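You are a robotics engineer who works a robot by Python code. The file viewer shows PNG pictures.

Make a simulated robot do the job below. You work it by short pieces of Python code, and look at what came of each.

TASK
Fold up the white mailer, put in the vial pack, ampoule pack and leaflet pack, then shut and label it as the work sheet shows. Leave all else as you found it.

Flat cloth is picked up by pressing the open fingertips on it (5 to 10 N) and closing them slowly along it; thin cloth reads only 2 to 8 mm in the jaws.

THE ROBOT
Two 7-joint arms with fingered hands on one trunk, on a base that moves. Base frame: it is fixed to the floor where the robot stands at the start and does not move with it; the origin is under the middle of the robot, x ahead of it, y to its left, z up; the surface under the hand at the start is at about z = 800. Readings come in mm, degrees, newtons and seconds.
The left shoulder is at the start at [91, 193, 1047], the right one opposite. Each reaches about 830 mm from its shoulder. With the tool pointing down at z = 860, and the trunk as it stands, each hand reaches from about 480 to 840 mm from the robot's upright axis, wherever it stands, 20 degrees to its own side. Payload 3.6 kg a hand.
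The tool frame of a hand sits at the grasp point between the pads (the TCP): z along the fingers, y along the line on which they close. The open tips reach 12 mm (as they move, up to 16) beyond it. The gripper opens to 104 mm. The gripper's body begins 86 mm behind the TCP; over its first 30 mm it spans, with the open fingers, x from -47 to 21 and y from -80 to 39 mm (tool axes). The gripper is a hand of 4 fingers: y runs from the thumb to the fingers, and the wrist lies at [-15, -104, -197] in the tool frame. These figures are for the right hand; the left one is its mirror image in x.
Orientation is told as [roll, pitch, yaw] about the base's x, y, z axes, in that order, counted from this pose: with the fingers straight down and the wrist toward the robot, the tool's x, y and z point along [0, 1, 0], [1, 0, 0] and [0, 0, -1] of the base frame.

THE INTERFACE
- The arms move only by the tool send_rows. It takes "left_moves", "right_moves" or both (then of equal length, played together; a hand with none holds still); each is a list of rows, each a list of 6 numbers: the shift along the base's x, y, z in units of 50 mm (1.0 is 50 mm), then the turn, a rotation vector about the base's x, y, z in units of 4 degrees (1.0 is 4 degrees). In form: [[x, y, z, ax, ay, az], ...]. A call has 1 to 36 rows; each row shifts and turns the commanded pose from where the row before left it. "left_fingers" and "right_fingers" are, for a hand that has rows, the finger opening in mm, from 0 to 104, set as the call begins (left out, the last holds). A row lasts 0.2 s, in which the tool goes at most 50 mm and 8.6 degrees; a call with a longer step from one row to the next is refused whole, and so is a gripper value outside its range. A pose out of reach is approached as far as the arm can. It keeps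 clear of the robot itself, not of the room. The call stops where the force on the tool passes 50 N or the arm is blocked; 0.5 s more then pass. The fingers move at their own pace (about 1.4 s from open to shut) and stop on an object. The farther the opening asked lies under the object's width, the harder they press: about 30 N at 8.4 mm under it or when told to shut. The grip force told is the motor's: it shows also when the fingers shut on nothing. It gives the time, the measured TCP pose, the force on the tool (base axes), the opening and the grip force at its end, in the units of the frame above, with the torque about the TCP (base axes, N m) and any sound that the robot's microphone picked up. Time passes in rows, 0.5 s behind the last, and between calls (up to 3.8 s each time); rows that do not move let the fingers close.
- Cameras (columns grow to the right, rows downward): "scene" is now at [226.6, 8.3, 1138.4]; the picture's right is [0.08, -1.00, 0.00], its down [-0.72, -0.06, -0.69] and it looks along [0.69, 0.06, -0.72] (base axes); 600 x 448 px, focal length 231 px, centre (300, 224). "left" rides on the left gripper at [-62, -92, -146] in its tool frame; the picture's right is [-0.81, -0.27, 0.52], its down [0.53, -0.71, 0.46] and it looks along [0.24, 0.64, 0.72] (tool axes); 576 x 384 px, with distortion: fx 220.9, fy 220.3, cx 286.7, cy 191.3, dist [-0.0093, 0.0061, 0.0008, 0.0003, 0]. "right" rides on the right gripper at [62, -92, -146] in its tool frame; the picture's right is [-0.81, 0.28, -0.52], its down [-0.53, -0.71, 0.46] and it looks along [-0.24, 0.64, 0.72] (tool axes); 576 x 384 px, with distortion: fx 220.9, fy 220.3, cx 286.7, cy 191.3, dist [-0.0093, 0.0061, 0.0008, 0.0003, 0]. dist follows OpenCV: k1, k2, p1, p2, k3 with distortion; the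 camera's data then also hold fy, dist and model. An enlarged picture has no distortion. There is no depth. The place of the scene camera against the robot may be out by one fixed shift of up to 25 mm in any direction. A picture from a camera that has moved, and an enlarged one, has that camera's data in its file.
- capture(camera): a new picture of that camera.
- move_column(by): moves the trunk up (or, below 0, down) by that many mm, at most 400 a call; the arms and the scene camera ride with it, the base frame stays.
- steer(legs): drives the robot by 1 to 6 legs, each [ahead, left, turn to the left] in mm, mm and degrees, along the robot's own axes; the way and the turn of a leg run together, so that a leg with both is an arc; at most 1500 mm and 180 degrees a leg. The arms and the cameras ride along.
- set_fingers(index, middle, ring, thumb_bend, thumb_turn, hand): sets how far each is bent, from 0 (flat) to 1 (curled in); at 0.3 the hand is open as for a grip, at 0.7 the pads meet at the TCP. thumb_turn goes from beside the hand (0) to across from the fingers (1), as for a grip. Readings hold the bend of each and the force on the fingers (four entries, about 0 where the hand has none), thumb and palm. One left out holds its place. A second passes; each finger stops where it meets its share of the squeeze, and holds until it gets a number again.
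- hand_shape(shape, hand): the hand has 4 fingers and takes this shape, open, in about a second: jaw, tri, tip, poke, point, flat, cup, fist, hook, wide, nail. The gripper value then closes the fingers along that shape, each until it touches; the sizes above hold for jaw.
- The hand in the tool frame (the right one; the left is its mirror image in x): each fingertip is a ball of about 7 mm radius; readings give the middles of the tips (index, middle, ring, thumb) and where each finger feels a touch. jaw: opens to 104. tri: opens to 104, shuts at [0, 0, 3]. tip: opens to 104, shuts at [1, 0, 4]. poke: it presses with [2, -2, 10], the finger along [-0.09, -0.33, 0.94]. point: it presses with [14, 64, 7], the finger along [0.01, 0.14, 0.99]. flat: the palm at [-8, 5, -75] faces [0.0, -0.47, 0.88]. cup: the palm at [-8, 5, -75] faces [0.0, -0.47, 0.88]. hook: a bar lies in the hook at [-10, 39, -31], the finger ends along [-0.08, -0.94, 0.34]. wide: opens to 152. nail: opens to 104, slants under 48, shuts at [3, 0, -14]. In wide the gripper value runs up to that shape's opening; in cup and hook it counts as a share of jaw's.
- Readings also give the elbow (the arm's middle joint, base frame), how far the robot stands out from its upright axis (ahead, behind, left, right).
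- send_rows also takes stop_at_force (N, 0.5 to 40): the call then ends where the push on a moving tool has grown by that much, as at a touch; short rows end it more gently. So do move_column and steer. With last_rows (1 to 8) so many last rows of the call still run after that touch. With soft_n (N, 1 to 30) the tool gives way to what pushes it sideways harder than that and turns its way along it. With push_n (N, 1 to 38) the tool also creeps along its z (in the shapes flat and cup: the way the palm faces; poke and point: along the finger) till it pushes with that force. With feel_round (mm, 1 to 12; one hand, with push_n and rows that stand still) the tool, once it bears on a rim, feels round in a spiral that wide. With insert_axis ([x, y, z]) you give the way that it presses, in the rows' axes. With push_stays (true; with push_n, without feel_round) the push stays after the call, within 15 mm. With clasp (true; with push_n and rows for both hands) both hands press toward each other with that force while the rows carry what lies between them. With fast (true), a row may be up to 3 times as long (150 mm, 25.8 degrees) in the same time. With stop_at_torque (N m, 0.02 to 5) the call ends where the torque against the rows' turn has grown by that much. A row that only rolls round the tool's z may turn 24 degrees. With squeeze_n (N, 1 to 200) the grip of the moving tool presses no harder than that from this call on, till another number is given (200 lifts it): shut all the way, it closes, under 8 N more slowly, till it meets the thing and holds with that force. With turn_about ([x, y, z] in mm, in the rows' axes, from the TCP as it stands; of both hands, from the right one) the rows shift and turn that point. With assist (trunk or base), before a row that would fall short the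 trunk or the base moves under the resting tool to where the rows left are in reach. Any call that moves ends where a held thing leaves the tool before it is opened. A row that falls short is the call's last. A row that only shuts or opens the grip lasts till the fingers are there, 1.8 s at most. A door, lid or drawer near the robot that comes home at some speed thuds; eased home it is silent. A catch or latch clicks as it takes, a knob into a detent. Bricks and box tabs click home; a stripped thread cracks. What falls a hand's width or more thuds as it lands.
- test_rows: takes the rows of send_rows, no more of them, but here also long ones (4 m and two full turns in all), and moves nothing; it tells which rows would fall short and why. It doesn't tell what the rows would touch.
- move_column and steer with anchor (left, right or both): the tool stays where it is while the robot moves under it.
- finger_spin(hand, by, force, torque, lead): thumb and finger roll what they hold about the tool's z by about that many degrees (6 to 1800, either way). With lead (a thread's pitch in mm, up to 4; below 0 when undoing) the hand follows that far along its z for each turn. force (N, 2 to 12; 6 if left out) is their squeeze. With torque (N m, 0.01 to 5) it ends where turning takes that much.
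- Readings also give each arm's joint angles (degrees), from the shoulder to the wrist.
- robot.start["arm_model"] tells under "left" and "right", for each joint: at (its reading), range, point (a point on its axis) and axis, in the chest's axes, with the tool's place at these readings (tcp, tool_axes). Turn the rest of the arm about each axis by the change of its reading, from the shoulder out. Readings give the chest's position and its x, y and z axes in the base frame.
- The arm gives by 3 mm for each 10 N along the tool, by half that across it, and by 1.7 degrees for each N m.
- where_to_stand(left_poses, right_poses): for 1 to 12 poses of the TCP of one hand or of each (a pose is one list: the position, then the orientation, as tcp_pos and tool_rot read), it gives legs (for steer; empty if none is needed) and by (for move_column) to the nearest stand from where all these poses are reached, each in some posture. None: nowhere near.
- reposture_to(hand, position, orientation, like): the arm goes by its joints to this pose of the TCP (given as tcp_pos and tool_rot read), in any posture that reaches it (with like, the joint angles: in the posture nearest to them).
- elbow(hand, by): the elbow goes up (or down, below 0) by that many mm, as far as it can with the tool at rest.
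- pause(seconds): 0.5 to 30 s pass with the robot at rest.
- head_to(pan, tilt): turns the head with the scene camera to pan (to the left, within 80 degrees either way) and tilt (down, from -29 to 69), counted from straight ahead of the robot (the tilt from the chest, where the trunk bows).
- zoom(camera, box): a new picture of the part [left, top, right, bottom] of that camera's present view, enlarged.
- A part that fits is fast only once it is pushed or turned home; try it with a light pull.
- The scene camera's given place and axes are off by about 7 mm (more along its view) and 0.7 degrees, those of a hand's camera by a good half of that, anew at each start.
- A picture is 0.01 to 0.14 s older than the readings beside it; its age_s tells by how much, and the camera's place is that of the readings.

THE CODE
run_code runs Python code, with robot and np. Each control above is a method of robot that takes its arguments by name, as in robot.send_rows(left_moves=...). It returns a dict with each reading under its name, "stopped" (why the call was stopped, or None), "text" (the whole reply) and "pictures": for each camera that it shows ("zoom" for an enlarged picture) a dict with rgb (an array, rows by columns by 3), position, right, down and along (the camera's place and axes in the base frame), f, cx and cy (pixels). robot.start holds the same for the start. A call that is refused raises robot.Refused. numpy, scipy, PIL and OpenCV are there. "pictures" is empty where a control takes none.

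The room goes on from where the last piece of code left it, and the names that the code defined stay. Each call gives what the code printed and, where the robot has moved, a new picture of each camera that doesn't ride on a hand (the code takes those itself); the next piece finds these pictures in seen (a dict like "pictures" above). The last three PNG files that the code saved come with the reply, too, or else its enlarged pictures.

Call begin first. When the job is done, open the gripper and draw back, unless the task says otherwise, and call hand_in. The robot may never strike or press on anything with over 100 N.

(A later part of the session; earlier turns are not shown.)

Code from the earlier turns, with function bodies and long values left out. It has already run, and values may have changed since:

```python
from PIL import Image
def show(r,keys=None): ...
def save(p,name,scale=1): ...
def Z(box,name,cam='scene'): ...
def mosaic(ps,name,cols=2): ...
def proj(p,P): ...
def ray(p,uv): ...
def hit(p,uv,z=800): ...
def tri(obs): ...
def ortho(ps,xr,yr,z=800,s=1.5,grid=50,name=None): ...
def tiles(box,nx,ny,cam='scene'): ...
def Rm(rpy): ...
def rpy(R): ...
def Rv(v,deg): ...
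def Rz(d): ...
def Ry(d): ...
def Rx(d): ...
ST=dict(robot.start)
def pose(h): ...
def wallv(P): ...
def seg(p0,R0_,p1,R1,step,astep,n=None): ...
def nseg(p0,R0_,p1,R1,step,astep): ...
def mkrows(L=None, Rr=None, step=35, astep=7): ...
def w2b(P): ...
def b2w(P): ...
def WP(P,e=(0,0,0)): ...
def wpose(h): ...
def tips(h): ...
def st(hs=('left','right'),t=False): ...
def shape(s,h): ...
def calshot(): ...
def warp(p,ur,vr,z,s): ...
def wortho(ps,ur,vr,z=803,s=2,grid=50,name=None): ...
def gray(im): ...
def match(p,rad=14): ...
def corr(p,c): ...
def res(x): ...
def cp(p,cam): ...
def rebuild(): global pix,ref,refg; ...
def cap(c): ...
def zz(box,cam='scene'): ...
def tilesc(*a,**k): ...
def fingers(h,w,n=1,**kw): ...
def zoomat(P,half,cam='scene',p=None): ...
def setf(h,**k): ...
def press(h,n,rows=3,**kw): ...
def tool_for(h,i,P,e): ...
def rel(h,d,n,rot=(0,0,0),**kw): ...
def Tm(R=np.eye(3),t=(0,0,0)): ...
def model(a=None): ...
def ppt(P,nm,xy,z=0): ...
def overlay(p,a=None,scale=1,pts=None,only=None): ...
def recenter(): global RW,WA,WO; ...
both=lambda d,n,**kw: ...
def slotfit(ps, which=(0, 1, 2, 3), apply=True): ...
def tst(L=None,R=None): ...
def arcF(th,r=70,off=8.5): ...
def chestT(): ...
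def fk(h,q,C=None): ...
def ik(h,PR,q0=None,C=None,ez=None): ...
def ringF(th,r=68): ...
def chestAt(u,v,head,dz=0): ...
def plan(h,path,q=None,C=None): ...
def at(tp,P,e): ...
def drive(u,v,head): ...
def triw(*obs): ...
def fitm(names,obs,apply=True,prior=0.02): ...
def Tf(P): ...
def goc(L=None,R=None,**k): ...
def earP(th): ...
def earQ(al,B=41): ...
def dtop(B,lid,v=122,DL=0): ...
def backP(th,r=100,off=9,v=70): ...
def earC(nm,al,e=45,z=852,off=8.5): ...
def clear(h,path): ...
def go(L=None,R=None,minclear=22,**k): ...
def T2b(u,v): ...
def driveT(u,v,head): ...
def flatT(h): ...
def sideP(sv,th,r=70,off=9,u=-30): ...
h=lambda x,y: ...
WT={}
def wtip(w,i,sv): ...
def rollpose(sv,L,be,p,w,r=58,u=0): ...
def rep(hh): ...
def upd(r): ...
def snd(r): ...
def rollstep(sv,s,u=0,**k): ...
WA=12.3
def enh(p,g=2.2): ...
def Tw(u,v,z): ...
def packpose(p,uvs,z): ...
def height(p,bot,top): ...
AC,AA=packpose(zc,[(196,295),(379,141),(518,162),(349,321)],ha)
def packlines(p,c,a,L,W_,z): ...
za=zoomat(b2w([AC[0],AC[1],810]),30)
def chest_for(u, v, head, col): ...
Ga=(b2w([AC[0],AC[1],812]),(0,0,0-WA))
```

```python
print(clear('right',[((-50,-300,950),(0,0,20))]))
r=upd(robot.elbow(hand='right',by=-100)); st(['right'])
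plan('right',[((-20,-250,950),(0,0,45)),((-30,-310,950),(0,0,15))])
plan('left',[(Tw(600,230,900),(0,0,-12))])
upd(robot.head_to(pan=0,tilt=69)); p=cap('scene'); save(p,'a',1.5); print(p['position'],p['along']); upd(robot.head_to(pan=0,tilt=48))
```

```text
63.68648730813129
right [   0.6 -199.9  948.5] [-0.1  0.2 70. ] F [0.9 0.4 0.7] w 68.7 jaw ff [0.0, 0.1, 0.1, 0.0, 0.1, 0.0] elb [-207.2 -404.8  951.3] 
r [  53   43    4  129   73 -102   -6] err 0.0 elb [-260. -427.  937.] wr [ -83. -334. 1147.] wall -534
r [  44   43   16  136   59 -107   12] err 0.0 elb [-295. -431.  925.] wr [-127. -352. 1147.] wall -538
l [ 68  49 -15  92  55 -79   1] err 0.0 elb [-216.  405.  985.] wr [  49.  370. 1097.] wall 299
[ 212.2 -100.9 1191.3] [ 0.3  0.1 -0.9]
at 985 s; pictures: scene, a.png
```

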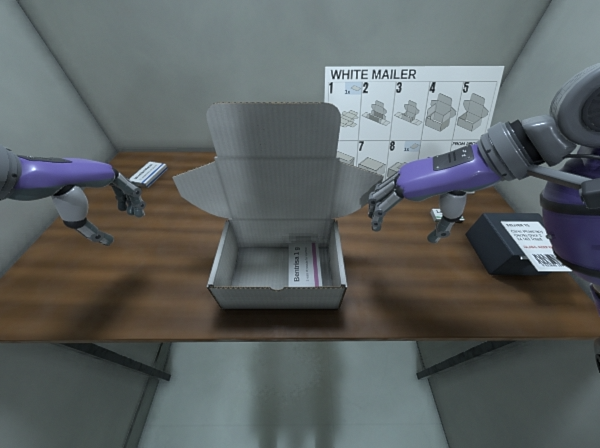

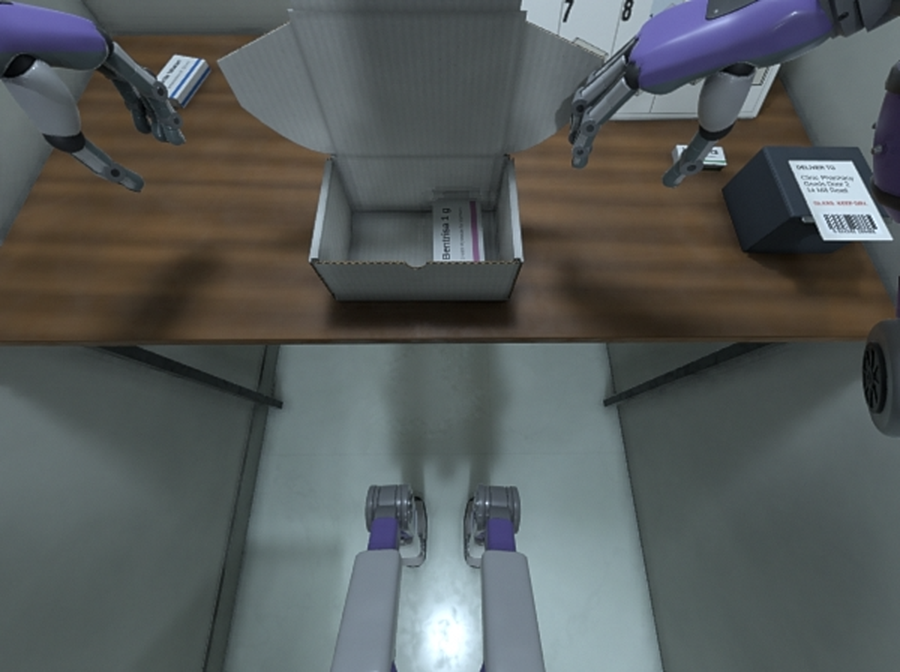

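```python
tr=(Tw(540,-430,985),(0,0,35)); print(tr); plan('right',[tr])
go(R=[((10,-260,970),(0,0,55)),tr],L=[(Tw(540,190,930),(0,0,-16)),(Tw(590,230,910),(0,0,-8))],step=25); st()
shape('wide','left')
driveT(80,-40,-8); st()
print(Tf(pose('left')[0]),Tf(pose('right')[0]))
```

```text
(array([  82.6, -326.1,  985. ]), (0, 0, 35))
r [ 72  47  -5 102  69 -99 -13] err 0.0 elb [-208. -437.  991.] wr [   6. -398. 1182.] wall -543
left [138.2 331.2 909.8] [-0.2  0.3 -8.1] F [-1.2  0.4 -0.5] w 43.9 jaw ff [0.0, 0.0, 0.0, 0.0, 0.0, 0.1] elb [-224.   408.   989.2] wall 302
right [  83.4 -325.8  986.5] [ 0.3 -0.1 35.3] F [ 0.2  0.3 -0.8] w 68.7 jaw ff [0.0, 0.0, 0.1, 0.0, 0.1, 0.0] elb [-215.8 -453.2 1002.2] 
base now W [-370.5   66.7    0. ] -8.3 None
left [250.4 338.7 909.7] [ -0.1   0.2 -15.7] F [ 0.4  0.1 -0.3] w 152.0 wide ff [0.0, 0.1, 0.0, 0.0, 0.0, 0.1] elb [-96.4 465.  991.3] wall 360
right [ 107.2 -306.4  985.9] [ 0.1 -0.1 27.5] F [0.2 0.9 0.6] w 68.7 jaw ff [0.0, 0.1, 0.0, 0.0, 0.1, 0.0] elb [-205.6 -392.4 1004.6] 
[702.7 236.1] [ 564.5 -410.1]
at 990 s; pictures: scene
```

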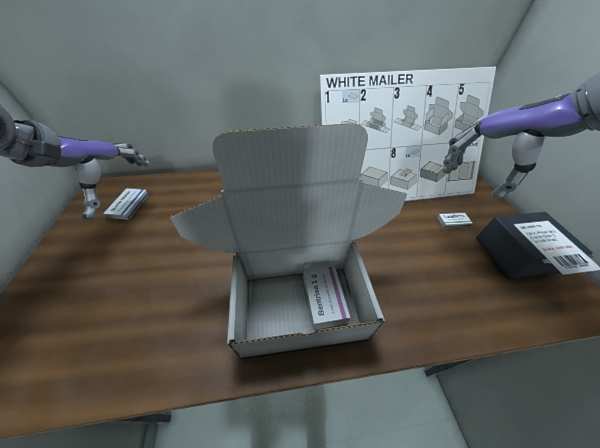

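```python
ps1=cap('scene')
za=zoomat(b2w([AC[0],AC[1],810]),35,p=ps1); zl=zoomat(b2w([AC[0],AC[1],810]),70,'left')
mosaic([packlines(za,AC,0,96,56,816.5),packlines(zl,AC,0,96,56,816.5)],'a')
zs1=zz([425,150,495,202]); save(zs1,'b',2)
zs2=zz([365,140,455,207]); save(zs2,'c',2)
zd1=zz([460,190,600,295]); zf1=zz([425,195,490,244])
```

```text
at 990 s; pictures: a.png, b.png, c.png
```

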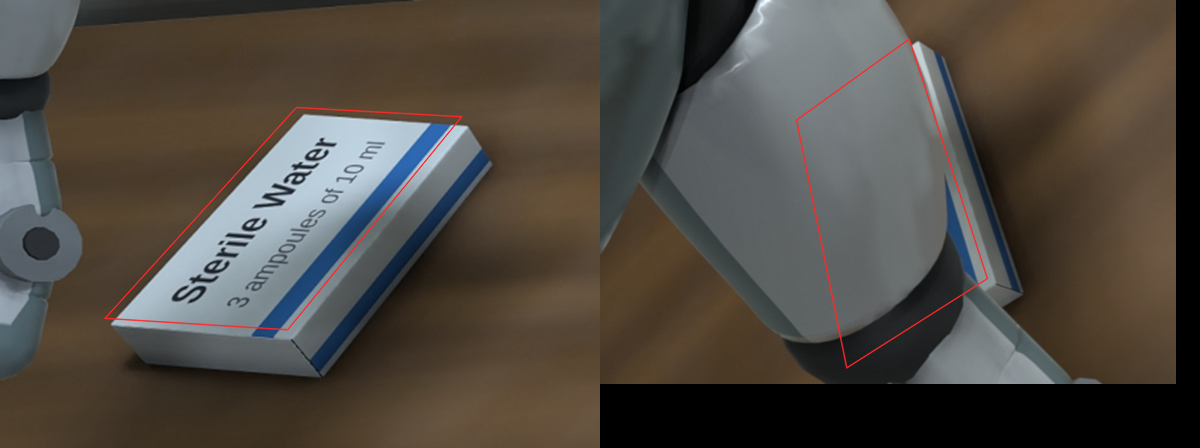

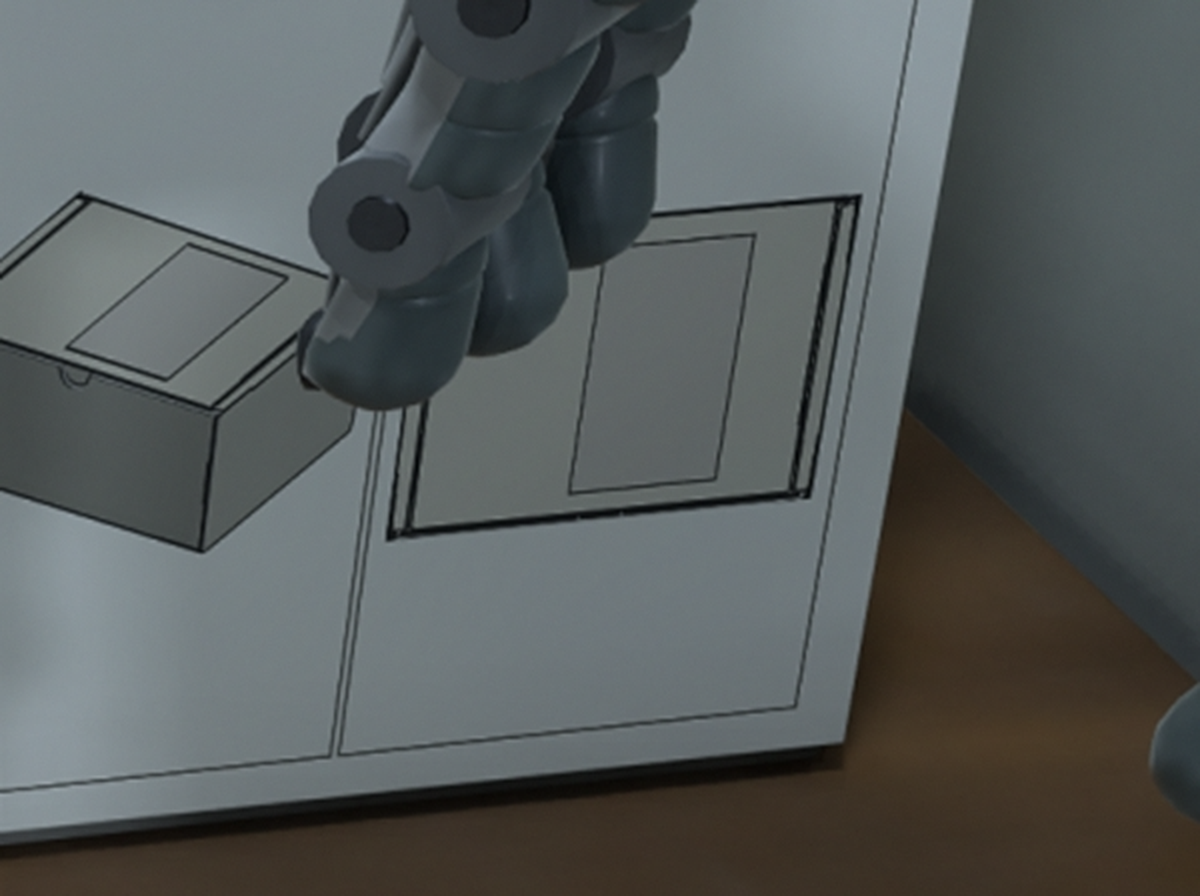

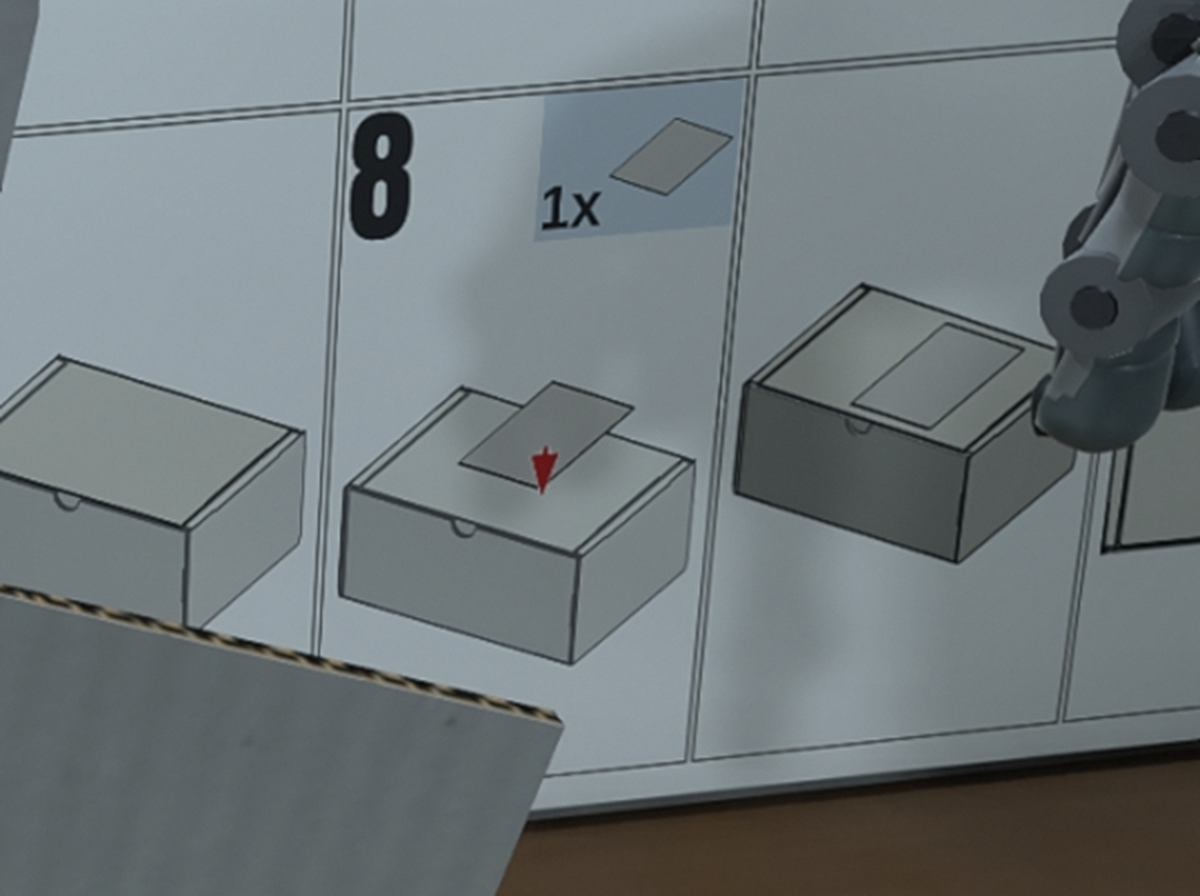

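```python
AC2,aa=packpose(za,[(303,114),(469,126),(293,339),(111,323)],816.5)
ya=aa-WA if abs(aa)<90 else aa-180*np.sign(aa)-WA
Ra=Rm((0,0,ya)); Pa=b2w([AC2[0],AC2[1],810])-Ra@[3,0,0]; print(Pa,ya)
plan('left',[(Pa+[0,0,45],(0,0,ya)),(Pa,(0,0,ya))])
go(L=(Pa+[0,0,45],(0,0,ya)),step=20,left_fingers=124); st(['left'],True)
za2=zoomat(Pa,45); zl=zoomat(Pa,110,'left')
mosaic([packlines(za2,AC2,aa,96,56,816.5),packlines(zl,AC2,aa,96,56,816.5)],'a')
```

```text
centre [699.3 466.1 816.5] T [781.  310.5] sides [56.7 95.2 56.7 94.7] long axis (base) 179.3
[328.5 409.6 810. ] -13.097750435588221
l [ 78  44 -18  61  53 -69 -13] err 0.0 elb [-54. 429. 999.] wr [ 230.  448. 1052.] wall 324
l [ 75  42 -19  57  53 -63 -16] err 0.0 elb [-57. 422. 984.] wr [ 230.  448. 1007.] wall 317
left [328.5 409.5 854.3] [  0.2   0.2 -13.4] F [-0.7 -1.6 -0.4] w 125.2 wide ff [0.1, 0.1, 0.0, 0.1, 0.0, 0.0] elb [ -51.5  426.7 1000.2] wall 322
  tips [[392.7, 387.5, 855.9], [397.8, 404.2, 856.0], [402.8, 420.0, 860.5], [260.8, 425.2, 859.1]] J [78.3, 44.0, -18.6, 61.4, 52.7, -68.7, -13.4]
at 991 s; pictures: scene, a.png
```

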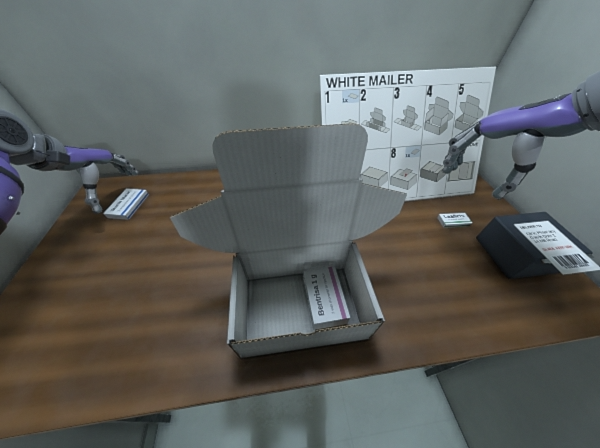

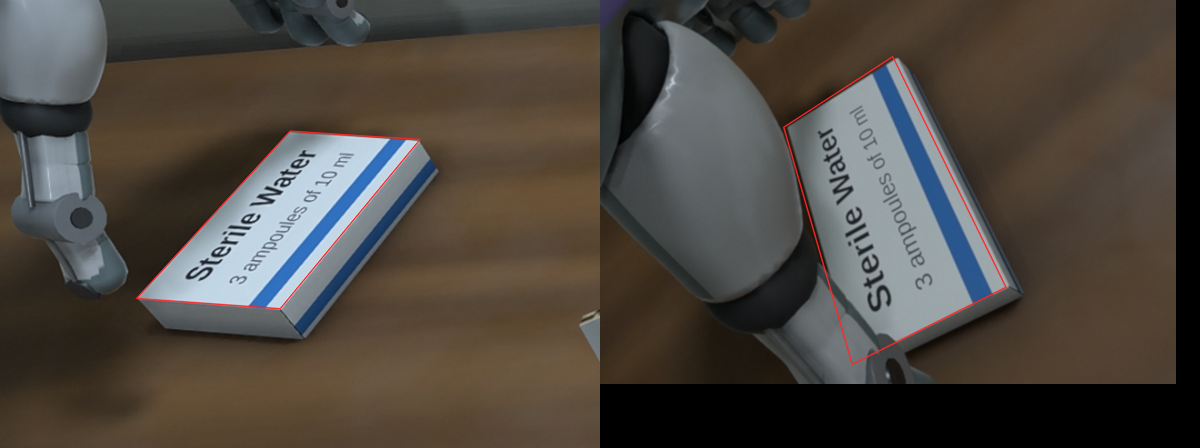

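```python
Pa[2]=812.5
go(L=(Pa,(0,0,ya)),step=8,stop_at_force=4); st(['left'],True)
fingers('left',0,n=2,squeeze_n=12); st(['left'],True)
rel('left',(0,0,35),5); st(['left'],True)
za2=zoomat(Pa+[0,0,20],45); zl=zoomat(Pa+[0,0,35],110,'left'); mosaic([za2,zl],'a')
```

```text
left [329.  409.9 812.6] [ -0.2   0.1 -12.7] F [ 1.1  0.2 -0.2] w 125.1 wide ff [0.0, 0.0, 0.1, 0.0, 0.1, 0.0] elb [-57.4 420.7 983.9] wall 316
  tips [[393.5, 388.7, 814.4], [398.4, 405.4, 814.3], [403.1, 421.3, 818.7], [261.1, 424.8, 817.3]] J [75.3, 42.2, -18.3, 58.0, 52.5, -63.4, -15.3]
left [328.3 408.1 815.1] [ -0.2  -0.1 -12.9] F [-0.6 -1.2  0.7] w 94.5 wide ff [7.2, 3.0, 2.3, 0.1, 11.7, 0.0] elb [-55.4 423.4 987.7] wall 318
  tips [[378.7, 389.9, 810.5], [381.4, 406.6, 810.7], [385.6, 424.6, 815.3], [275.3, 418.9, 812.2]] J [75.3, 42.3, -18.3, 58.1, 52.6, -63.4, -15.3]
left [328.5 410.  848.7] [ -0.1   0.  -12.9] F [-0.  -0.5 -0.4] w 89.6 wide ff [6.4, 4.0, 2.3, 0.0, 12.6, 0.1] elb [-55.5 428.8 998.4] wall 324
  tips [[376.5, 393.1, 845.0], [381.0, 409.5, 844.4], [385.8, 426.5, 848.8], [275.6, 420.8, 845.9]] J [77.6, 43.7, -18.1, 61.1, 52.4, -67.9, -13.3]
at 996 s; pictures: scene, a.png
```

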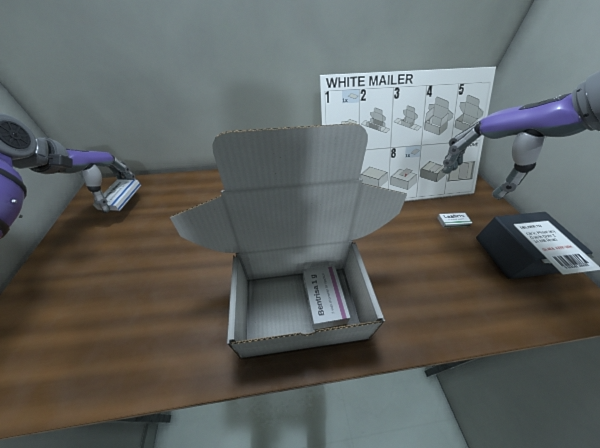

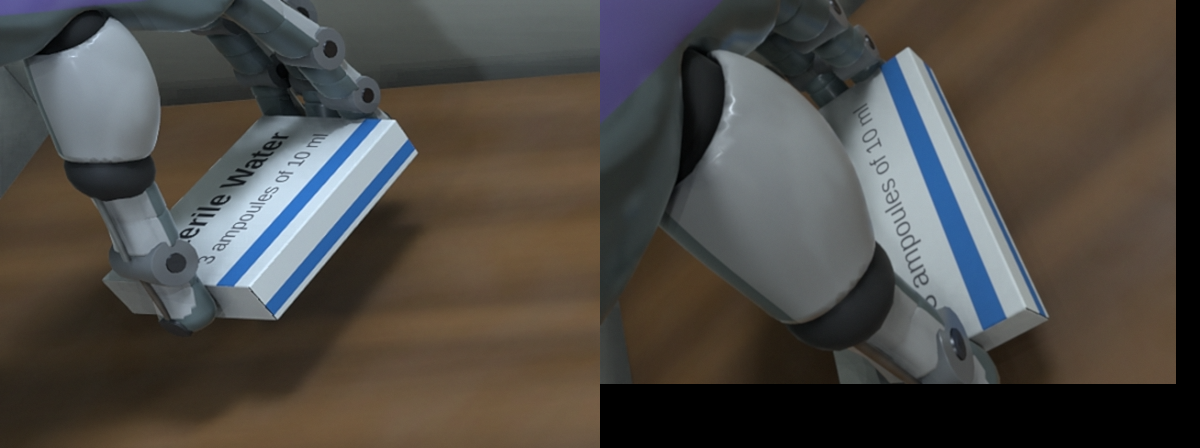

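```python
go(L=((300,370,850),(0,0,-13)),step=15)
driveT(15,-110,0); st()
tg=((70,275,845),(0,0,5)); plan('left',[tg])
go(L=tg,step=20); st(['left'],True)
za2=zoomat(wpose('left')[0],60); zl=zoomat(wpose('left')[0],110,'left'); mosaic([za2,zl],'a')
```

```text
base now W [-442.8    0.2    0. ] -0.4 None
left [182.5 389.5 850. ] [-0.1  0.1 -5. ] F [-0.1 -0.2 -0.6] w 91.5 wide ff [6.3, 4.0, 2.0, 0.1, 12.0, 0.0] elb [-202.3  406.4  974.3] wall 300
right [  85.7 -305.8  985.9] [ 0.1 -0.3 35.4] F [-0.7  0.5  0.8] w 68.7 jaw ff [0.1, 0.0, 0.0, 0.0, 0.0, 0.0] elb [-212.4 -433.1 1003. ] 
l [ 48  43 -12 119  31 -87  32] err 0.0 elb [-270.  401.  923.] wr [ -35.  281. 1042.] wall 295
left [ 68.4 275.1 844. ] [0.  0.  4.9] F [-0.3 -0.2 -0.1] w 91.5 wide ff [6.3, 3.9, 2.0, 0.0, 11.9, 0.0] elb [-272.1  413.7  936.9] wall 307
  tips [[120.2, 274.6, 840.2], [118.6, 290.7, 839.7], [117.8, 307.1, 844.2], [14.7, 270.4, 841.2]] J [48.6, 47.2, -15.2, 119.2, 33.4, -84.9, 35.7]
at 1001 s; pictures: scene, a.png
```

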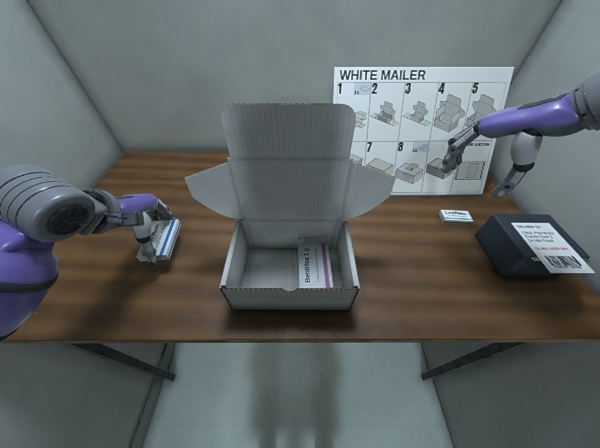

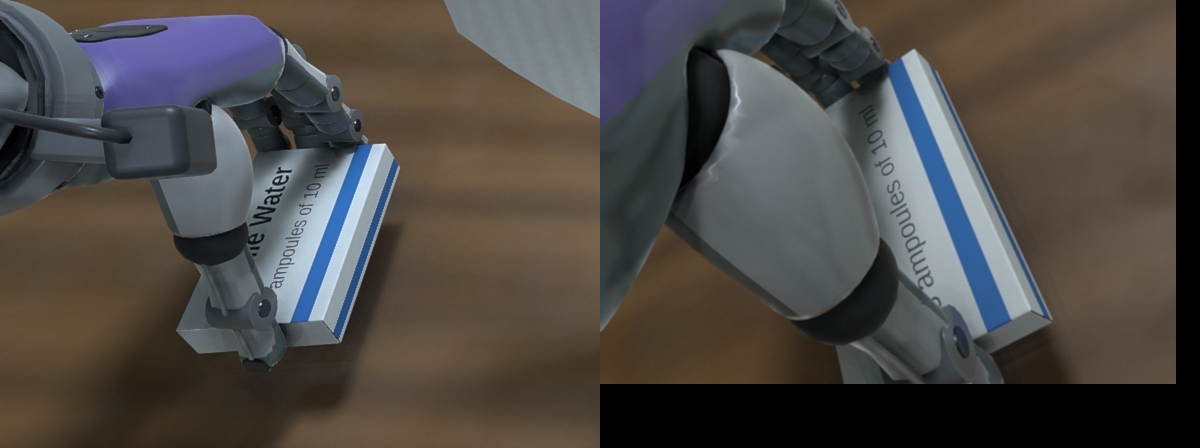

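```python
go(L=((70,275,822),(0,0,5)),step=8,stop_at_force=2.5); st(['left'])
if not ST['stopped']: rel('left',(0,0,-10),5,stop_at_force=2.5); st(['left'],True)
fingers('left',122,n=2); rel('left',(0,0,70),5); st(['left'])
shape('jaw','left')
tg=((65,275,900),(0,0,-85)); plan('left',[tg]); print(clear('left',[tg]))
go(L=tg,step=20,astep=6,left_fingers=85); st(['left'],True)
za2=zoomat([70,275,810],50); zl=zoomat([70,275,810],110,'left'); mosaic([za2,zl],'a')
```

```text
left [ 71.7 275.3 821.4] [-0.1  0.1  5.3] F [-0.2  0.5 -0.8] w 91.5 wide ff [6.3, 3.8, 2.0, 0.1, 11.9, 0.0] elb [-276.5  409.7  926.9] wall 303
STOPPED stopped in row 5 (left hand): the force on the tool changed by as much as was asked; the commanded pose now lies on the row's line, as far along as the tool got
left [ 72.2 275.  814.8] [-0.2  0.2  5.4] F [0.7 0.  0.3] w 91.5 wide ff [6.3, 3.8, 1.9, 0.1, 11.9, 0.0] elb [-277.5  410.5  926.4] wall 304
  tips [[123.9, 274.9, 810.8], [122.2, 291.0, 810.3], [121.3, 307.4, 814.7], [18.5, 269.8, 812.2]] J [45.8, 45.8, -16.4, 116.6, 30.2, -80.6, 35.6]
left [ 71.3 275.2 884.6] [-0.2  0.1  5.4] F [-0.2  0.4 -0.6] w 117.5 wide ff [0.1, 0.1, 0.0, 0.0, 0.0, 0.0] elb [-251.6  416.5  951.8] wall 310
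l [  70   39   -8   86   81 -109  -63] err 0.0 elb [-186.  384.  965.] wr [  71.  380. 1097.] wall 278
132.02019578066222
left [ 65.6 275.5 899.4] [  0.2  -0.5 -85.1] F [-0.8 -0.8  0.3] w 87.9 jaw ff [0.1, 0.0, 0.0, 0.1, 0.0, 0.0] elb [-196.7  417.8  992.7] wall 312
  tips [[63.7, 225.5, 895.6], [81.2, 226.8, 896.3], [96.1, 228.3, 900.4], [61.7, 325.6, 895.9]] J [73.2, 47.8, -20.4, 86.0, 91.1, -99.5, -62.4]
at 1013 s; pictures: scene, a.png
```

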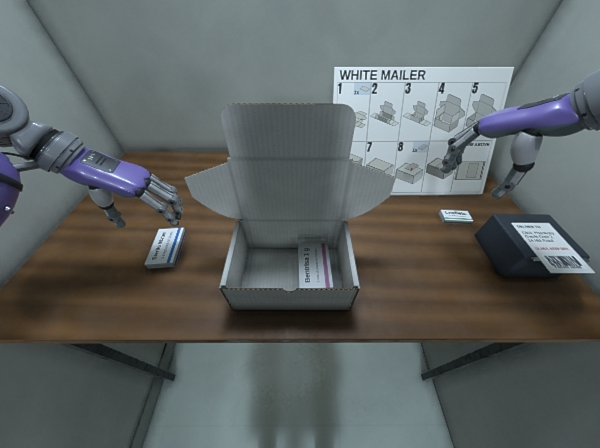

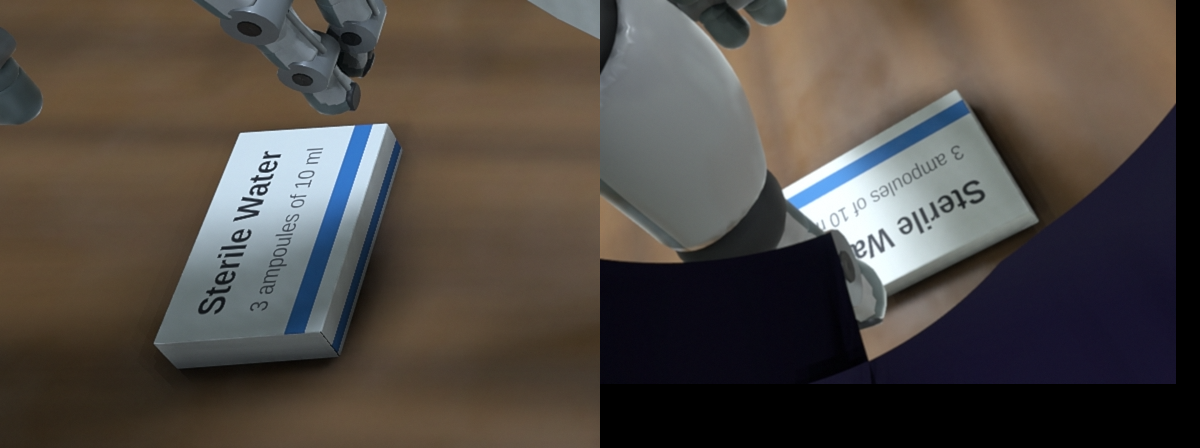

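```python
AC3,aa=packpose(za2,[(240,132),(388,123),(321,331),(154,344)],816.5)
ya=((aa-WA+90)%180-90)-90; Ra=Rm((0,0,ya)); Pa=b2w([AC3[0],AC3[1],813.5])-Ra@[3,0,0]; print(Pa,ya)
goc(L=(Pa+[0,0,35],(0,0,ya)),step=15,left_fingers=80)
go(L=(Pa,(0,0,ya)),step=8,stop_at_force=4); st(['left'],True)
fingers('left',0,n=2,squeeze_n=12); st(['left'],True)
rel('left',(0,0,30),5); st(['left'],True)
za2=zoomat(Pa+[0,0,20],55); zl=zoomat(Pa+[0,0,35],110,'left'); mosaic([za2,zl],'a')
zb=zz([200,170,380,305]); Image.fromarray(overlay(zb)).save('b.png')
```

```text
centre [471.3 279.  816.5] T [519.  174.9] sides [56.2 94.9 55.6 95.6] long axis (base) -162.0
[ 63.2 278.7 813.5] -84.48004738767162
left [ 62.5 278.5 814.2] [  0.    0.1 -84.6] F [-0.7 -0.2 -0.5] w 81.4 jaw ff [0.0, 0.0, 0.1, 0.0, 0.0, 0.1] elb [-216.8  408.7  965.1] wall 302
  tips [[61.5, 230.7, 810.5], [78.3, 232.8, 809.9], [93.4, 233.8, 814.0], [57.7, 326.0, 811.0]] J [64.7, 46.2, -21.4, 82.4, 86.8, -91.7, -70.4]
left [ 62.5 278.6 814.4] [  0.1   0.1 -84.6] F [-1.   0.4 -0.9] w 51.7 jaw ff [2.8, 0.4, 0.9, 0.0, 4.1, 0.0] elb [-217.7  409.8  964.2] wall 304
  tips [[58.5, 249.6, 810.4], [76.7, 249.8, 810.6], [93.0, 251.9, 815.1], [58.3, 316.0, 811.3]] J [64.7, 46.2, -21.4, 82.4, 86.8, -91.7, -70.3]
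left [ 64.2 277.7 844.2] [  0.2   0.1 -84.6] F [ 0.  -0.8 -0.4] w 48.0 jaw ff [7.6, 3.2, 1.5, 0.0, 12.1, 0.0] elb [-212.9  414.8  973.2] wall 309
  tips [[60.9, 249.3, 840.7], [78.0, 250.3, 840.4], [94.1, 253.0, 844.0], [60.2, 314.3, 841.5]] J [67.0, 47.2, -20.6, 84.6, 88.2, -94.3, -67.2]
at 1019 s; pictures: scene, a.png, b.png
```

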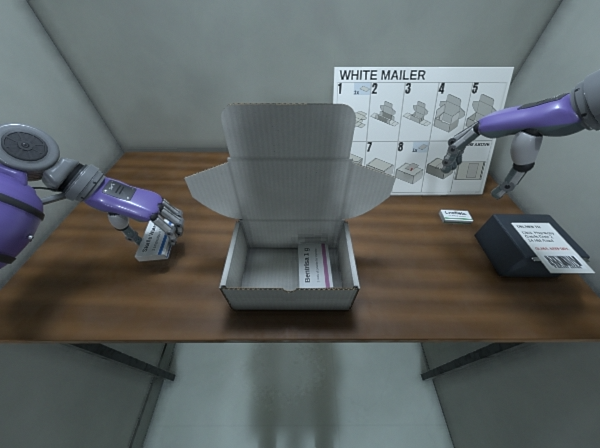

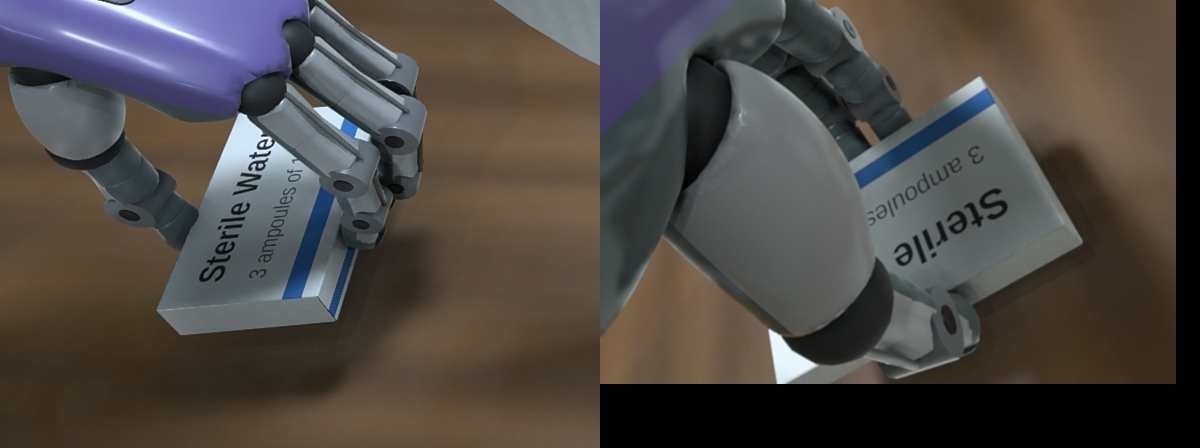

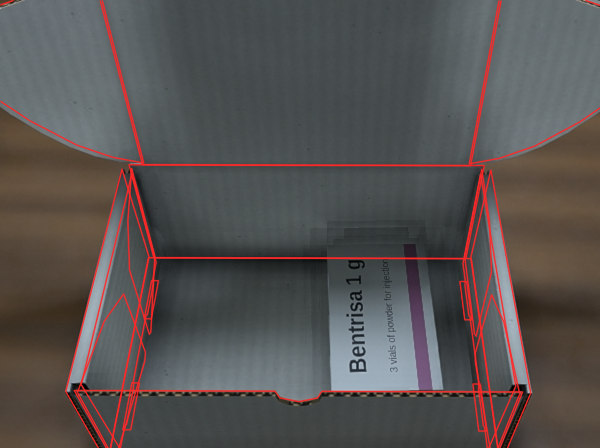

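```python
for uv in [(327,245),(424,243),(330,388),(442,388)]: print(b2w(hit(zb,uv,833.5)))
go(L=[((0,270,900),(0,0,-88)),((-3,240,935),(0,0,-90)),((0,36,935),(0,0,-90))],step=22); st(['left'])
goc(L=((4,35,870),(0,0,-90)),step=10,stop_at_force=3); st(['left'],True)
zb=zz([200,170,380,305]); Image.fromarray(overlay(zb)).save('a.png'); save(cap('left'),'b')
```

```text
[ 57.2 -12.  833.5]
[ 59.  -73.6 833.5]
[-40.4 -14.5 833.5]
[-40.2 -76.1 833.5]
left [ -1.8  36.9 935.5] [  0.   -0.1 -90. ] F [-0.2  0.4 -0.6] w 48.0 jaw ff [7.6, 3.2, 1.5, 0.0, 12.1, 0.0] elb [-139.4  324.1  966. ] wall 218
left [  4.4  35.5 870.3] [  0.   -0.2 -90. ] F [-0.8  0.5 -0.6] w 48.2 jaw ff [7.7, 3.1, 1.3, 0.0, 12.1, 0.0] elb [-163.3  326.8  940.8] wall 221
  tips [[-1.5, 7.5, 867.0], [15.6, 6.9, 866.6], [31.9, 8.1, 870.2], [4.4, 72.7, 867.1]] J [72.3, 29.3, -38.5, 109.3, 75.9, -89.0, -33.1]
at 1026 s; pictures: scene, a.png, b.png
```

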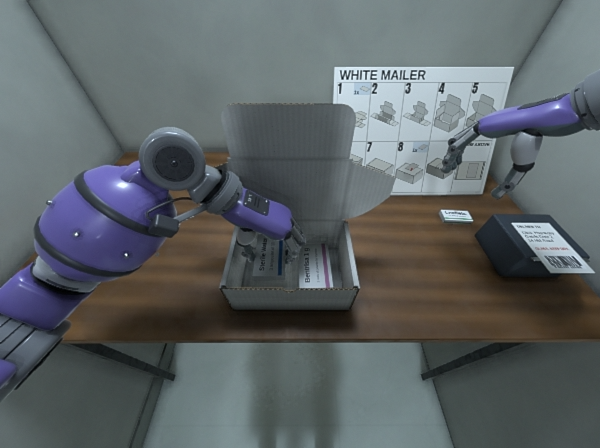

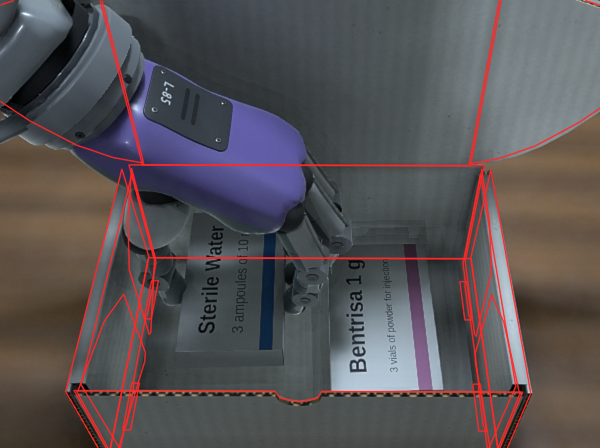

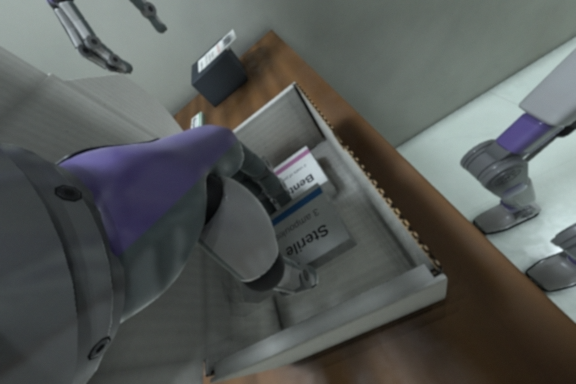

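```python
go(L=((6,34,826),(0,0,-90)),step=7,stop_at_force=2.5); st(['left'])
if not ST['stopped']: rel('left',(0,0,-12),6,stop_at_force=2.5); st(['left'],True)
zb=zz([200,170,380,305]); Image.fromarray(overlay(zb)).save('a.png'); save(cap('left'),'b')
```

```text
STOPPED stopped in row 7 (left hand): the force on the tool changed by as much as was asked; the commanded pose now lies on the row's line, as far along as the tool got
STOPPED stopped in row 7 (left hand): the force on the tool changed by as much as was asked; the commanded pose now lies on the row's line, as far along as the tool got
left [  7.6  33.  832.7] [ -0.1   0.1 -89.7] F [ 0.2 -0.3  0.3] w 47.5 jaw ff [7.3, 3.9, 1.2, 0.0, 12.2, 0.1] elb [-171.9  325.9  929.8] wall 220
at 1028 s; pictures: scene, a.png, b.png
```

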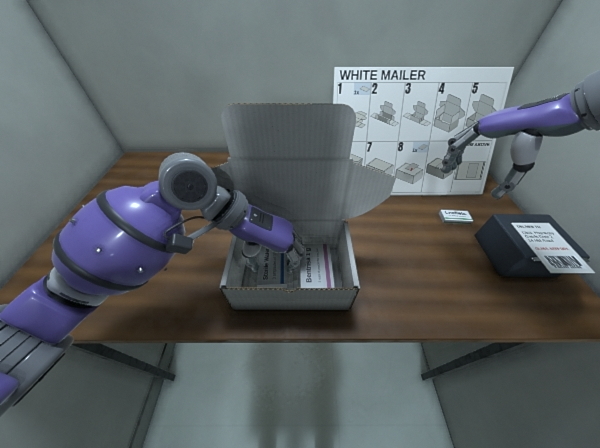

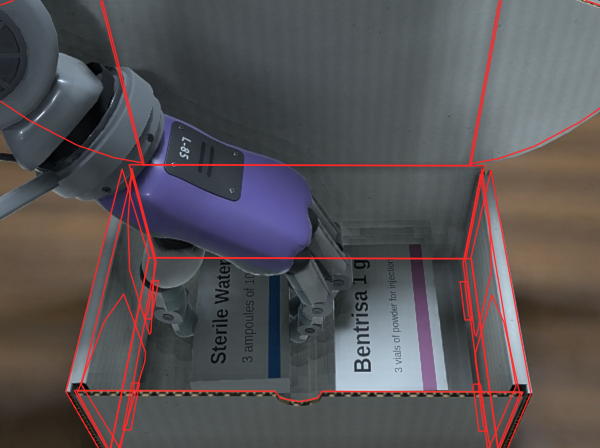

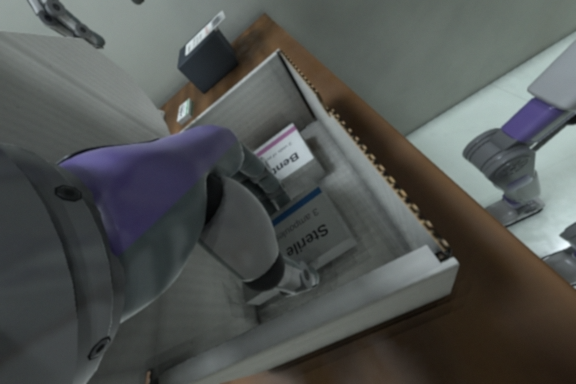

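```python
rel('left',(-1,8,1),4,stop_at_force=2.5); st(['left'])
rel('left',(0,0,-20),10,stop_at_force=2.5); st(['left'],True)
zb=zz([200,170,380,305]); Image.fromarray(overlay(zb)).save('a.png'); save(cap('left'),'b')
```

```text
left [  5.7  40.9 834.3] [  0.    0.2 -89.7] F [-0.6  0.2 -1.4] w 47.5 jaw ff [7.3, 3.8, 1.1, 0.0, 12.3, 0.0] elb [-177.5  332.9  928.8] wall 227
STOPPED stopped in row 10 (left hand): the force on the tool changed by as much as was asked; the commanded pose now lies on the row's line, as far along as the tool got
left [  6.4  41.7 818.7] [  0.    0.1 -89.7] F [ 1.  -0.2  0.8] w 47.9 jaw ff [7.2, 4.0, 1.8, 0.0, 13.1, 0.1] elb [-182.2  330.2  925. ] wall 224
  tips [[0.5, 13.6, 814.6], [17.1, 14.6, 815.6], [34.1, 15.1, 818.5], [5.3, 79.7, 815.2]] J [67.2, 30.4, -40.1, 106.4, 72.7, -84.0, -38.6]
at 1032 s; pictures: scene, a.png, b.png
```

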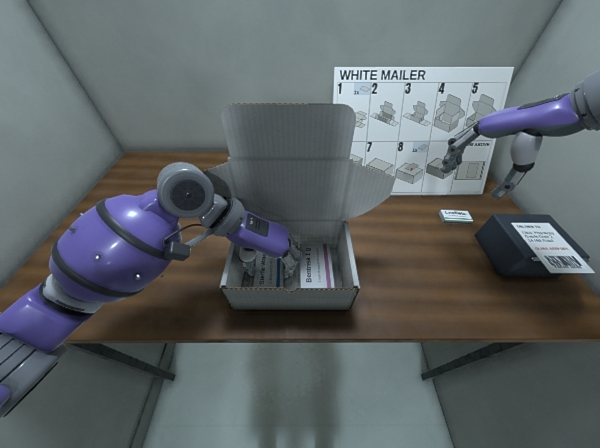

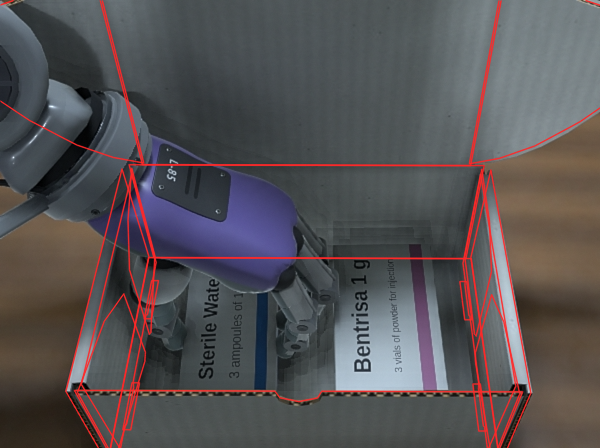

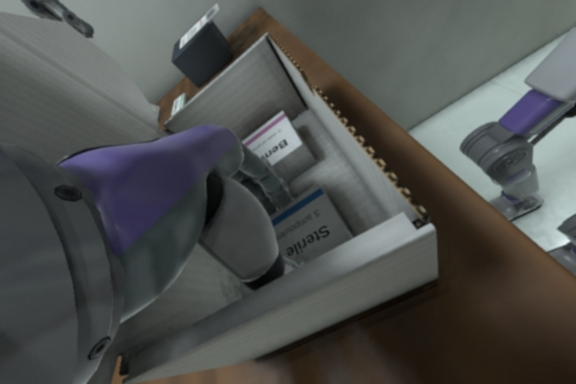

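```python
fingers('left',60,n=2); st(['left'],True)
rel('left',(0,0,40),8,stop_at_force=3); st(['left'])
go(L=[((2,36,935),(0,0,-90)),((0,230,945),(0,0,-70))],step=22); st(['left'])
zb=zz([200,170,380,305]); Image.fromarray(overlay(zb)).save('a.png')
zf2=zoomat(Tw(622,-505,806),30); save(zf2,'b'); save(zf1,'c')
```

```text
left [  6.4  41.9 818.5] [ -0.1   0.2 -89.7] F [-0.6  1.4 -1.3] w 61.5 jaw ff [0.0, 0.5, 0.0, 0.0, 0.2, 0.0] elb [-182.2  330.2  925. ] wall 224
  tips [[0.6, 5.3, 814.2], [17.5, 4.8, 814.8], [34.9, 5.2, 818.7], [5.8, 80.7, 815.7]] J [67.2, 30.3, -40.1, 106.3, 72.7, -84.1, -38.6]
left [  5.6  42.5 859.1] [  0.    0.2 -89.7] F [ 0.1 -0.5 -0.1] w 61.2 jaw ff [0.0, 0.0, 0.1, 0.1, 0.0, 0.0] elb [-167.3  335.   938.2] wall 229
left [ -2.  229.6 945.1] [ -0.1  -0.4 -70. ] F [-0.1 -0.1  0.3] w 61.2 jaw ff [0.1, 0.1, 0.0, 0.1, 0.1, 0.1] elb [-249.7  448.6  998.6] wall 342
at 1039 s; pictures: scene, a.png, b.png, c.png
```

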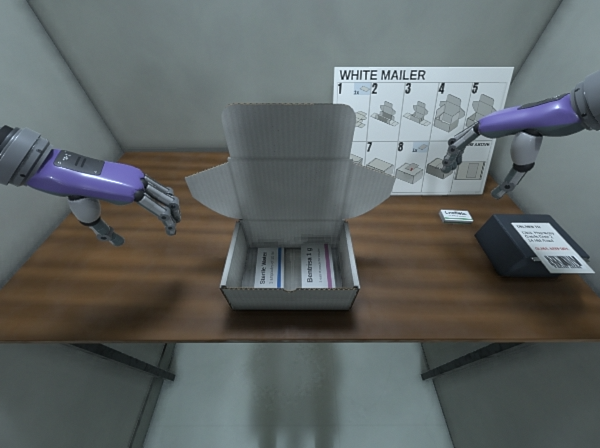

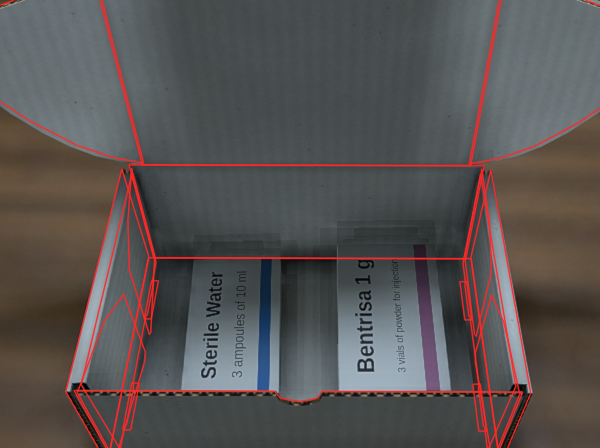

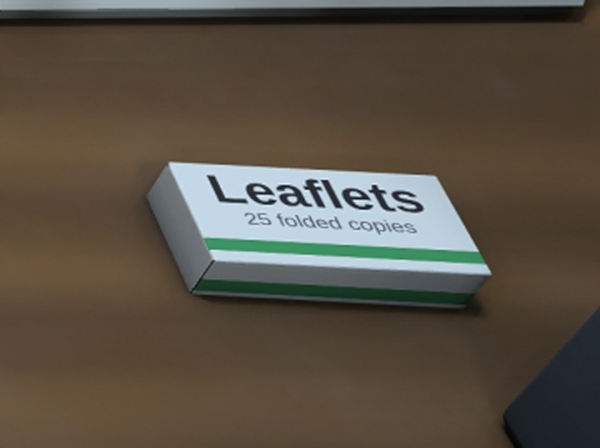

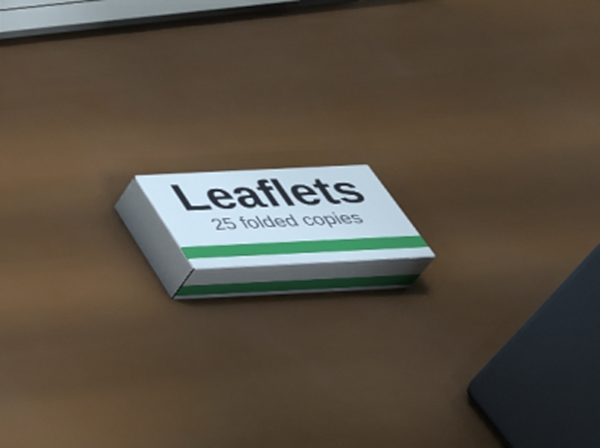

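```python
hz=height(zf2,(192,293),(214,260)); print(hz, height(zf2,(147,195),(169,162)))
LC,la=packpose(zf2,[(169,162),(437,175),(492,274),(214,260)],hz)
print('disp corner',Tf(hit(zf2,(503,422),800.5)),'sheet foot',Tf(hit(zf2,(300,18),800.5)),Tf(hit(zf2,(584,14),800.5)))
for uv in [(191,258),(280,258),(181,388),(279,388)]: print(b2w(hit(zb,uv,819.5)))
for uv in [(336,245),(432,243),(339,388),(451,388)]: print(b2w(hit(zb,uv,833.5)))
yl=((la-WA+180)%180-90); Rl=Rm((0,0,yl)); Pl=b2w([LC[0],LC[1],812.5])-Rl@[-3,0,0]; print(Pl,yl)
plan('right',[(Pl+[0,0,70],(0,0,yl)),(Pl,(0,0,yl))]); print(clear('right',[(Pl+[0,0,70],(0,0,yl)),(Pl,(0,0,yl))]))
zd2=zz([460,190,600,295]); mosaic([zd1,zd2],'a')
```

```text
812.5 812.5
centre [ 711.3 -365.8  812.5] T [ 619.7 -505.7] sides [65.5 33.7 65.3 33.7] long axis (base) -81.4
disp corner [ 564.8 -528.9] sheet foot [ 707.3 -542.5] [ 709.9 -621.7]
[ 56.9  76.2 819.5]
[ 57.1  18.6 819.5]
[-33.7  70.4 819.5]
[-33.5  14.6 819.5]
[ 57.3 -17.7 833.5]
[ 59.1 -78.7 833.5]
[-40.3 -19.5 833.5]
[-40.1 -81.1 833.5]
[ 161.9 -399.4  812.5] -3.8416632270444353
r [ 68  46 -13  86  44 -78   9] err 0.0 elb [-214. -415.  977.] wr [  57. -407. 1080.] wall -521
r [ 62  44 -14  81  42 -69   8] err 0.0 elb [-227. -405.  953.] wr [  57. -407. 1010.] wall -511
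98.26689119901039
at 1039 s; pictures: a.png
```

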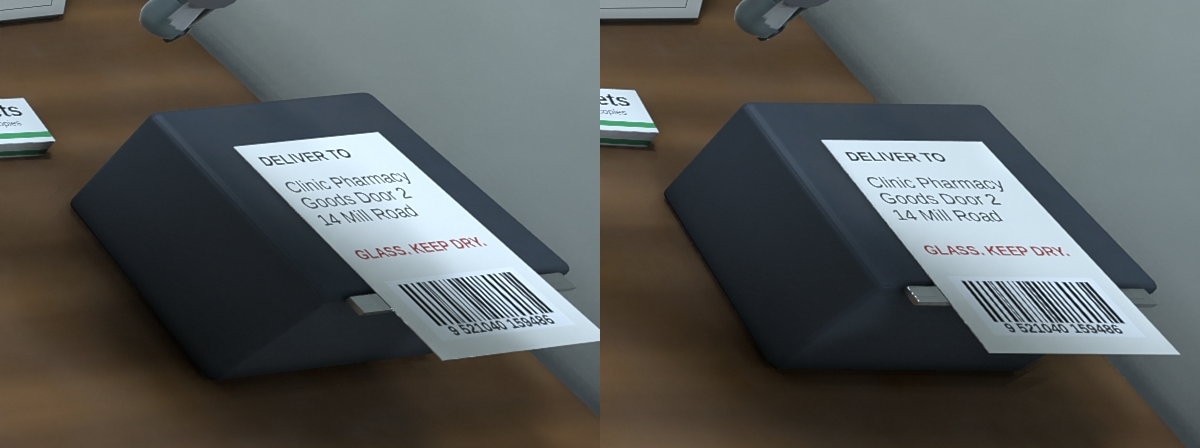

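```python
Pl=b2w([LC[0],LC[1],812.5])-Rl@[-4,0,0]
shape('tri','right')
go(R=[(Pl+[-15,10,130],(0,0,yl+8)),(Pl+[0,0,45],(0,0,yl))],step=18,right_fingers=54); st(['right'],True)
zf3=zoomat(Pl+[0,0,20],55); zr=zoomat(Pl,110,'right'); mosaic([packlines(zf3,LC,la,65.5,33.7,812.5),packlines(zr,LC,la,65.5,33.7,812.5)],'a'); save(cap('right'),'b')
```

```text
right [ 161.6 -399.6  857.7] [ 0.3  0.1 -3.8] F [ 0.9  0.4 -0.8] w 53.7 tri ff [0.1, 0.0, 0.1, 0.0, 0.0, 0.0] elb [-217.5 -415.1  971. ] 
  tips [[196.6, -393.3, 854.1], [195.4, -410.5, 854.3], [153.3, -424.4, 913.5], [126.2, -396.3, 854.1]] J [65.7, 46.0, -14.2, 84.7, 43.7, -74.6, 9.4]
at 1042 s; pictures: scene, a.png, b.png
```

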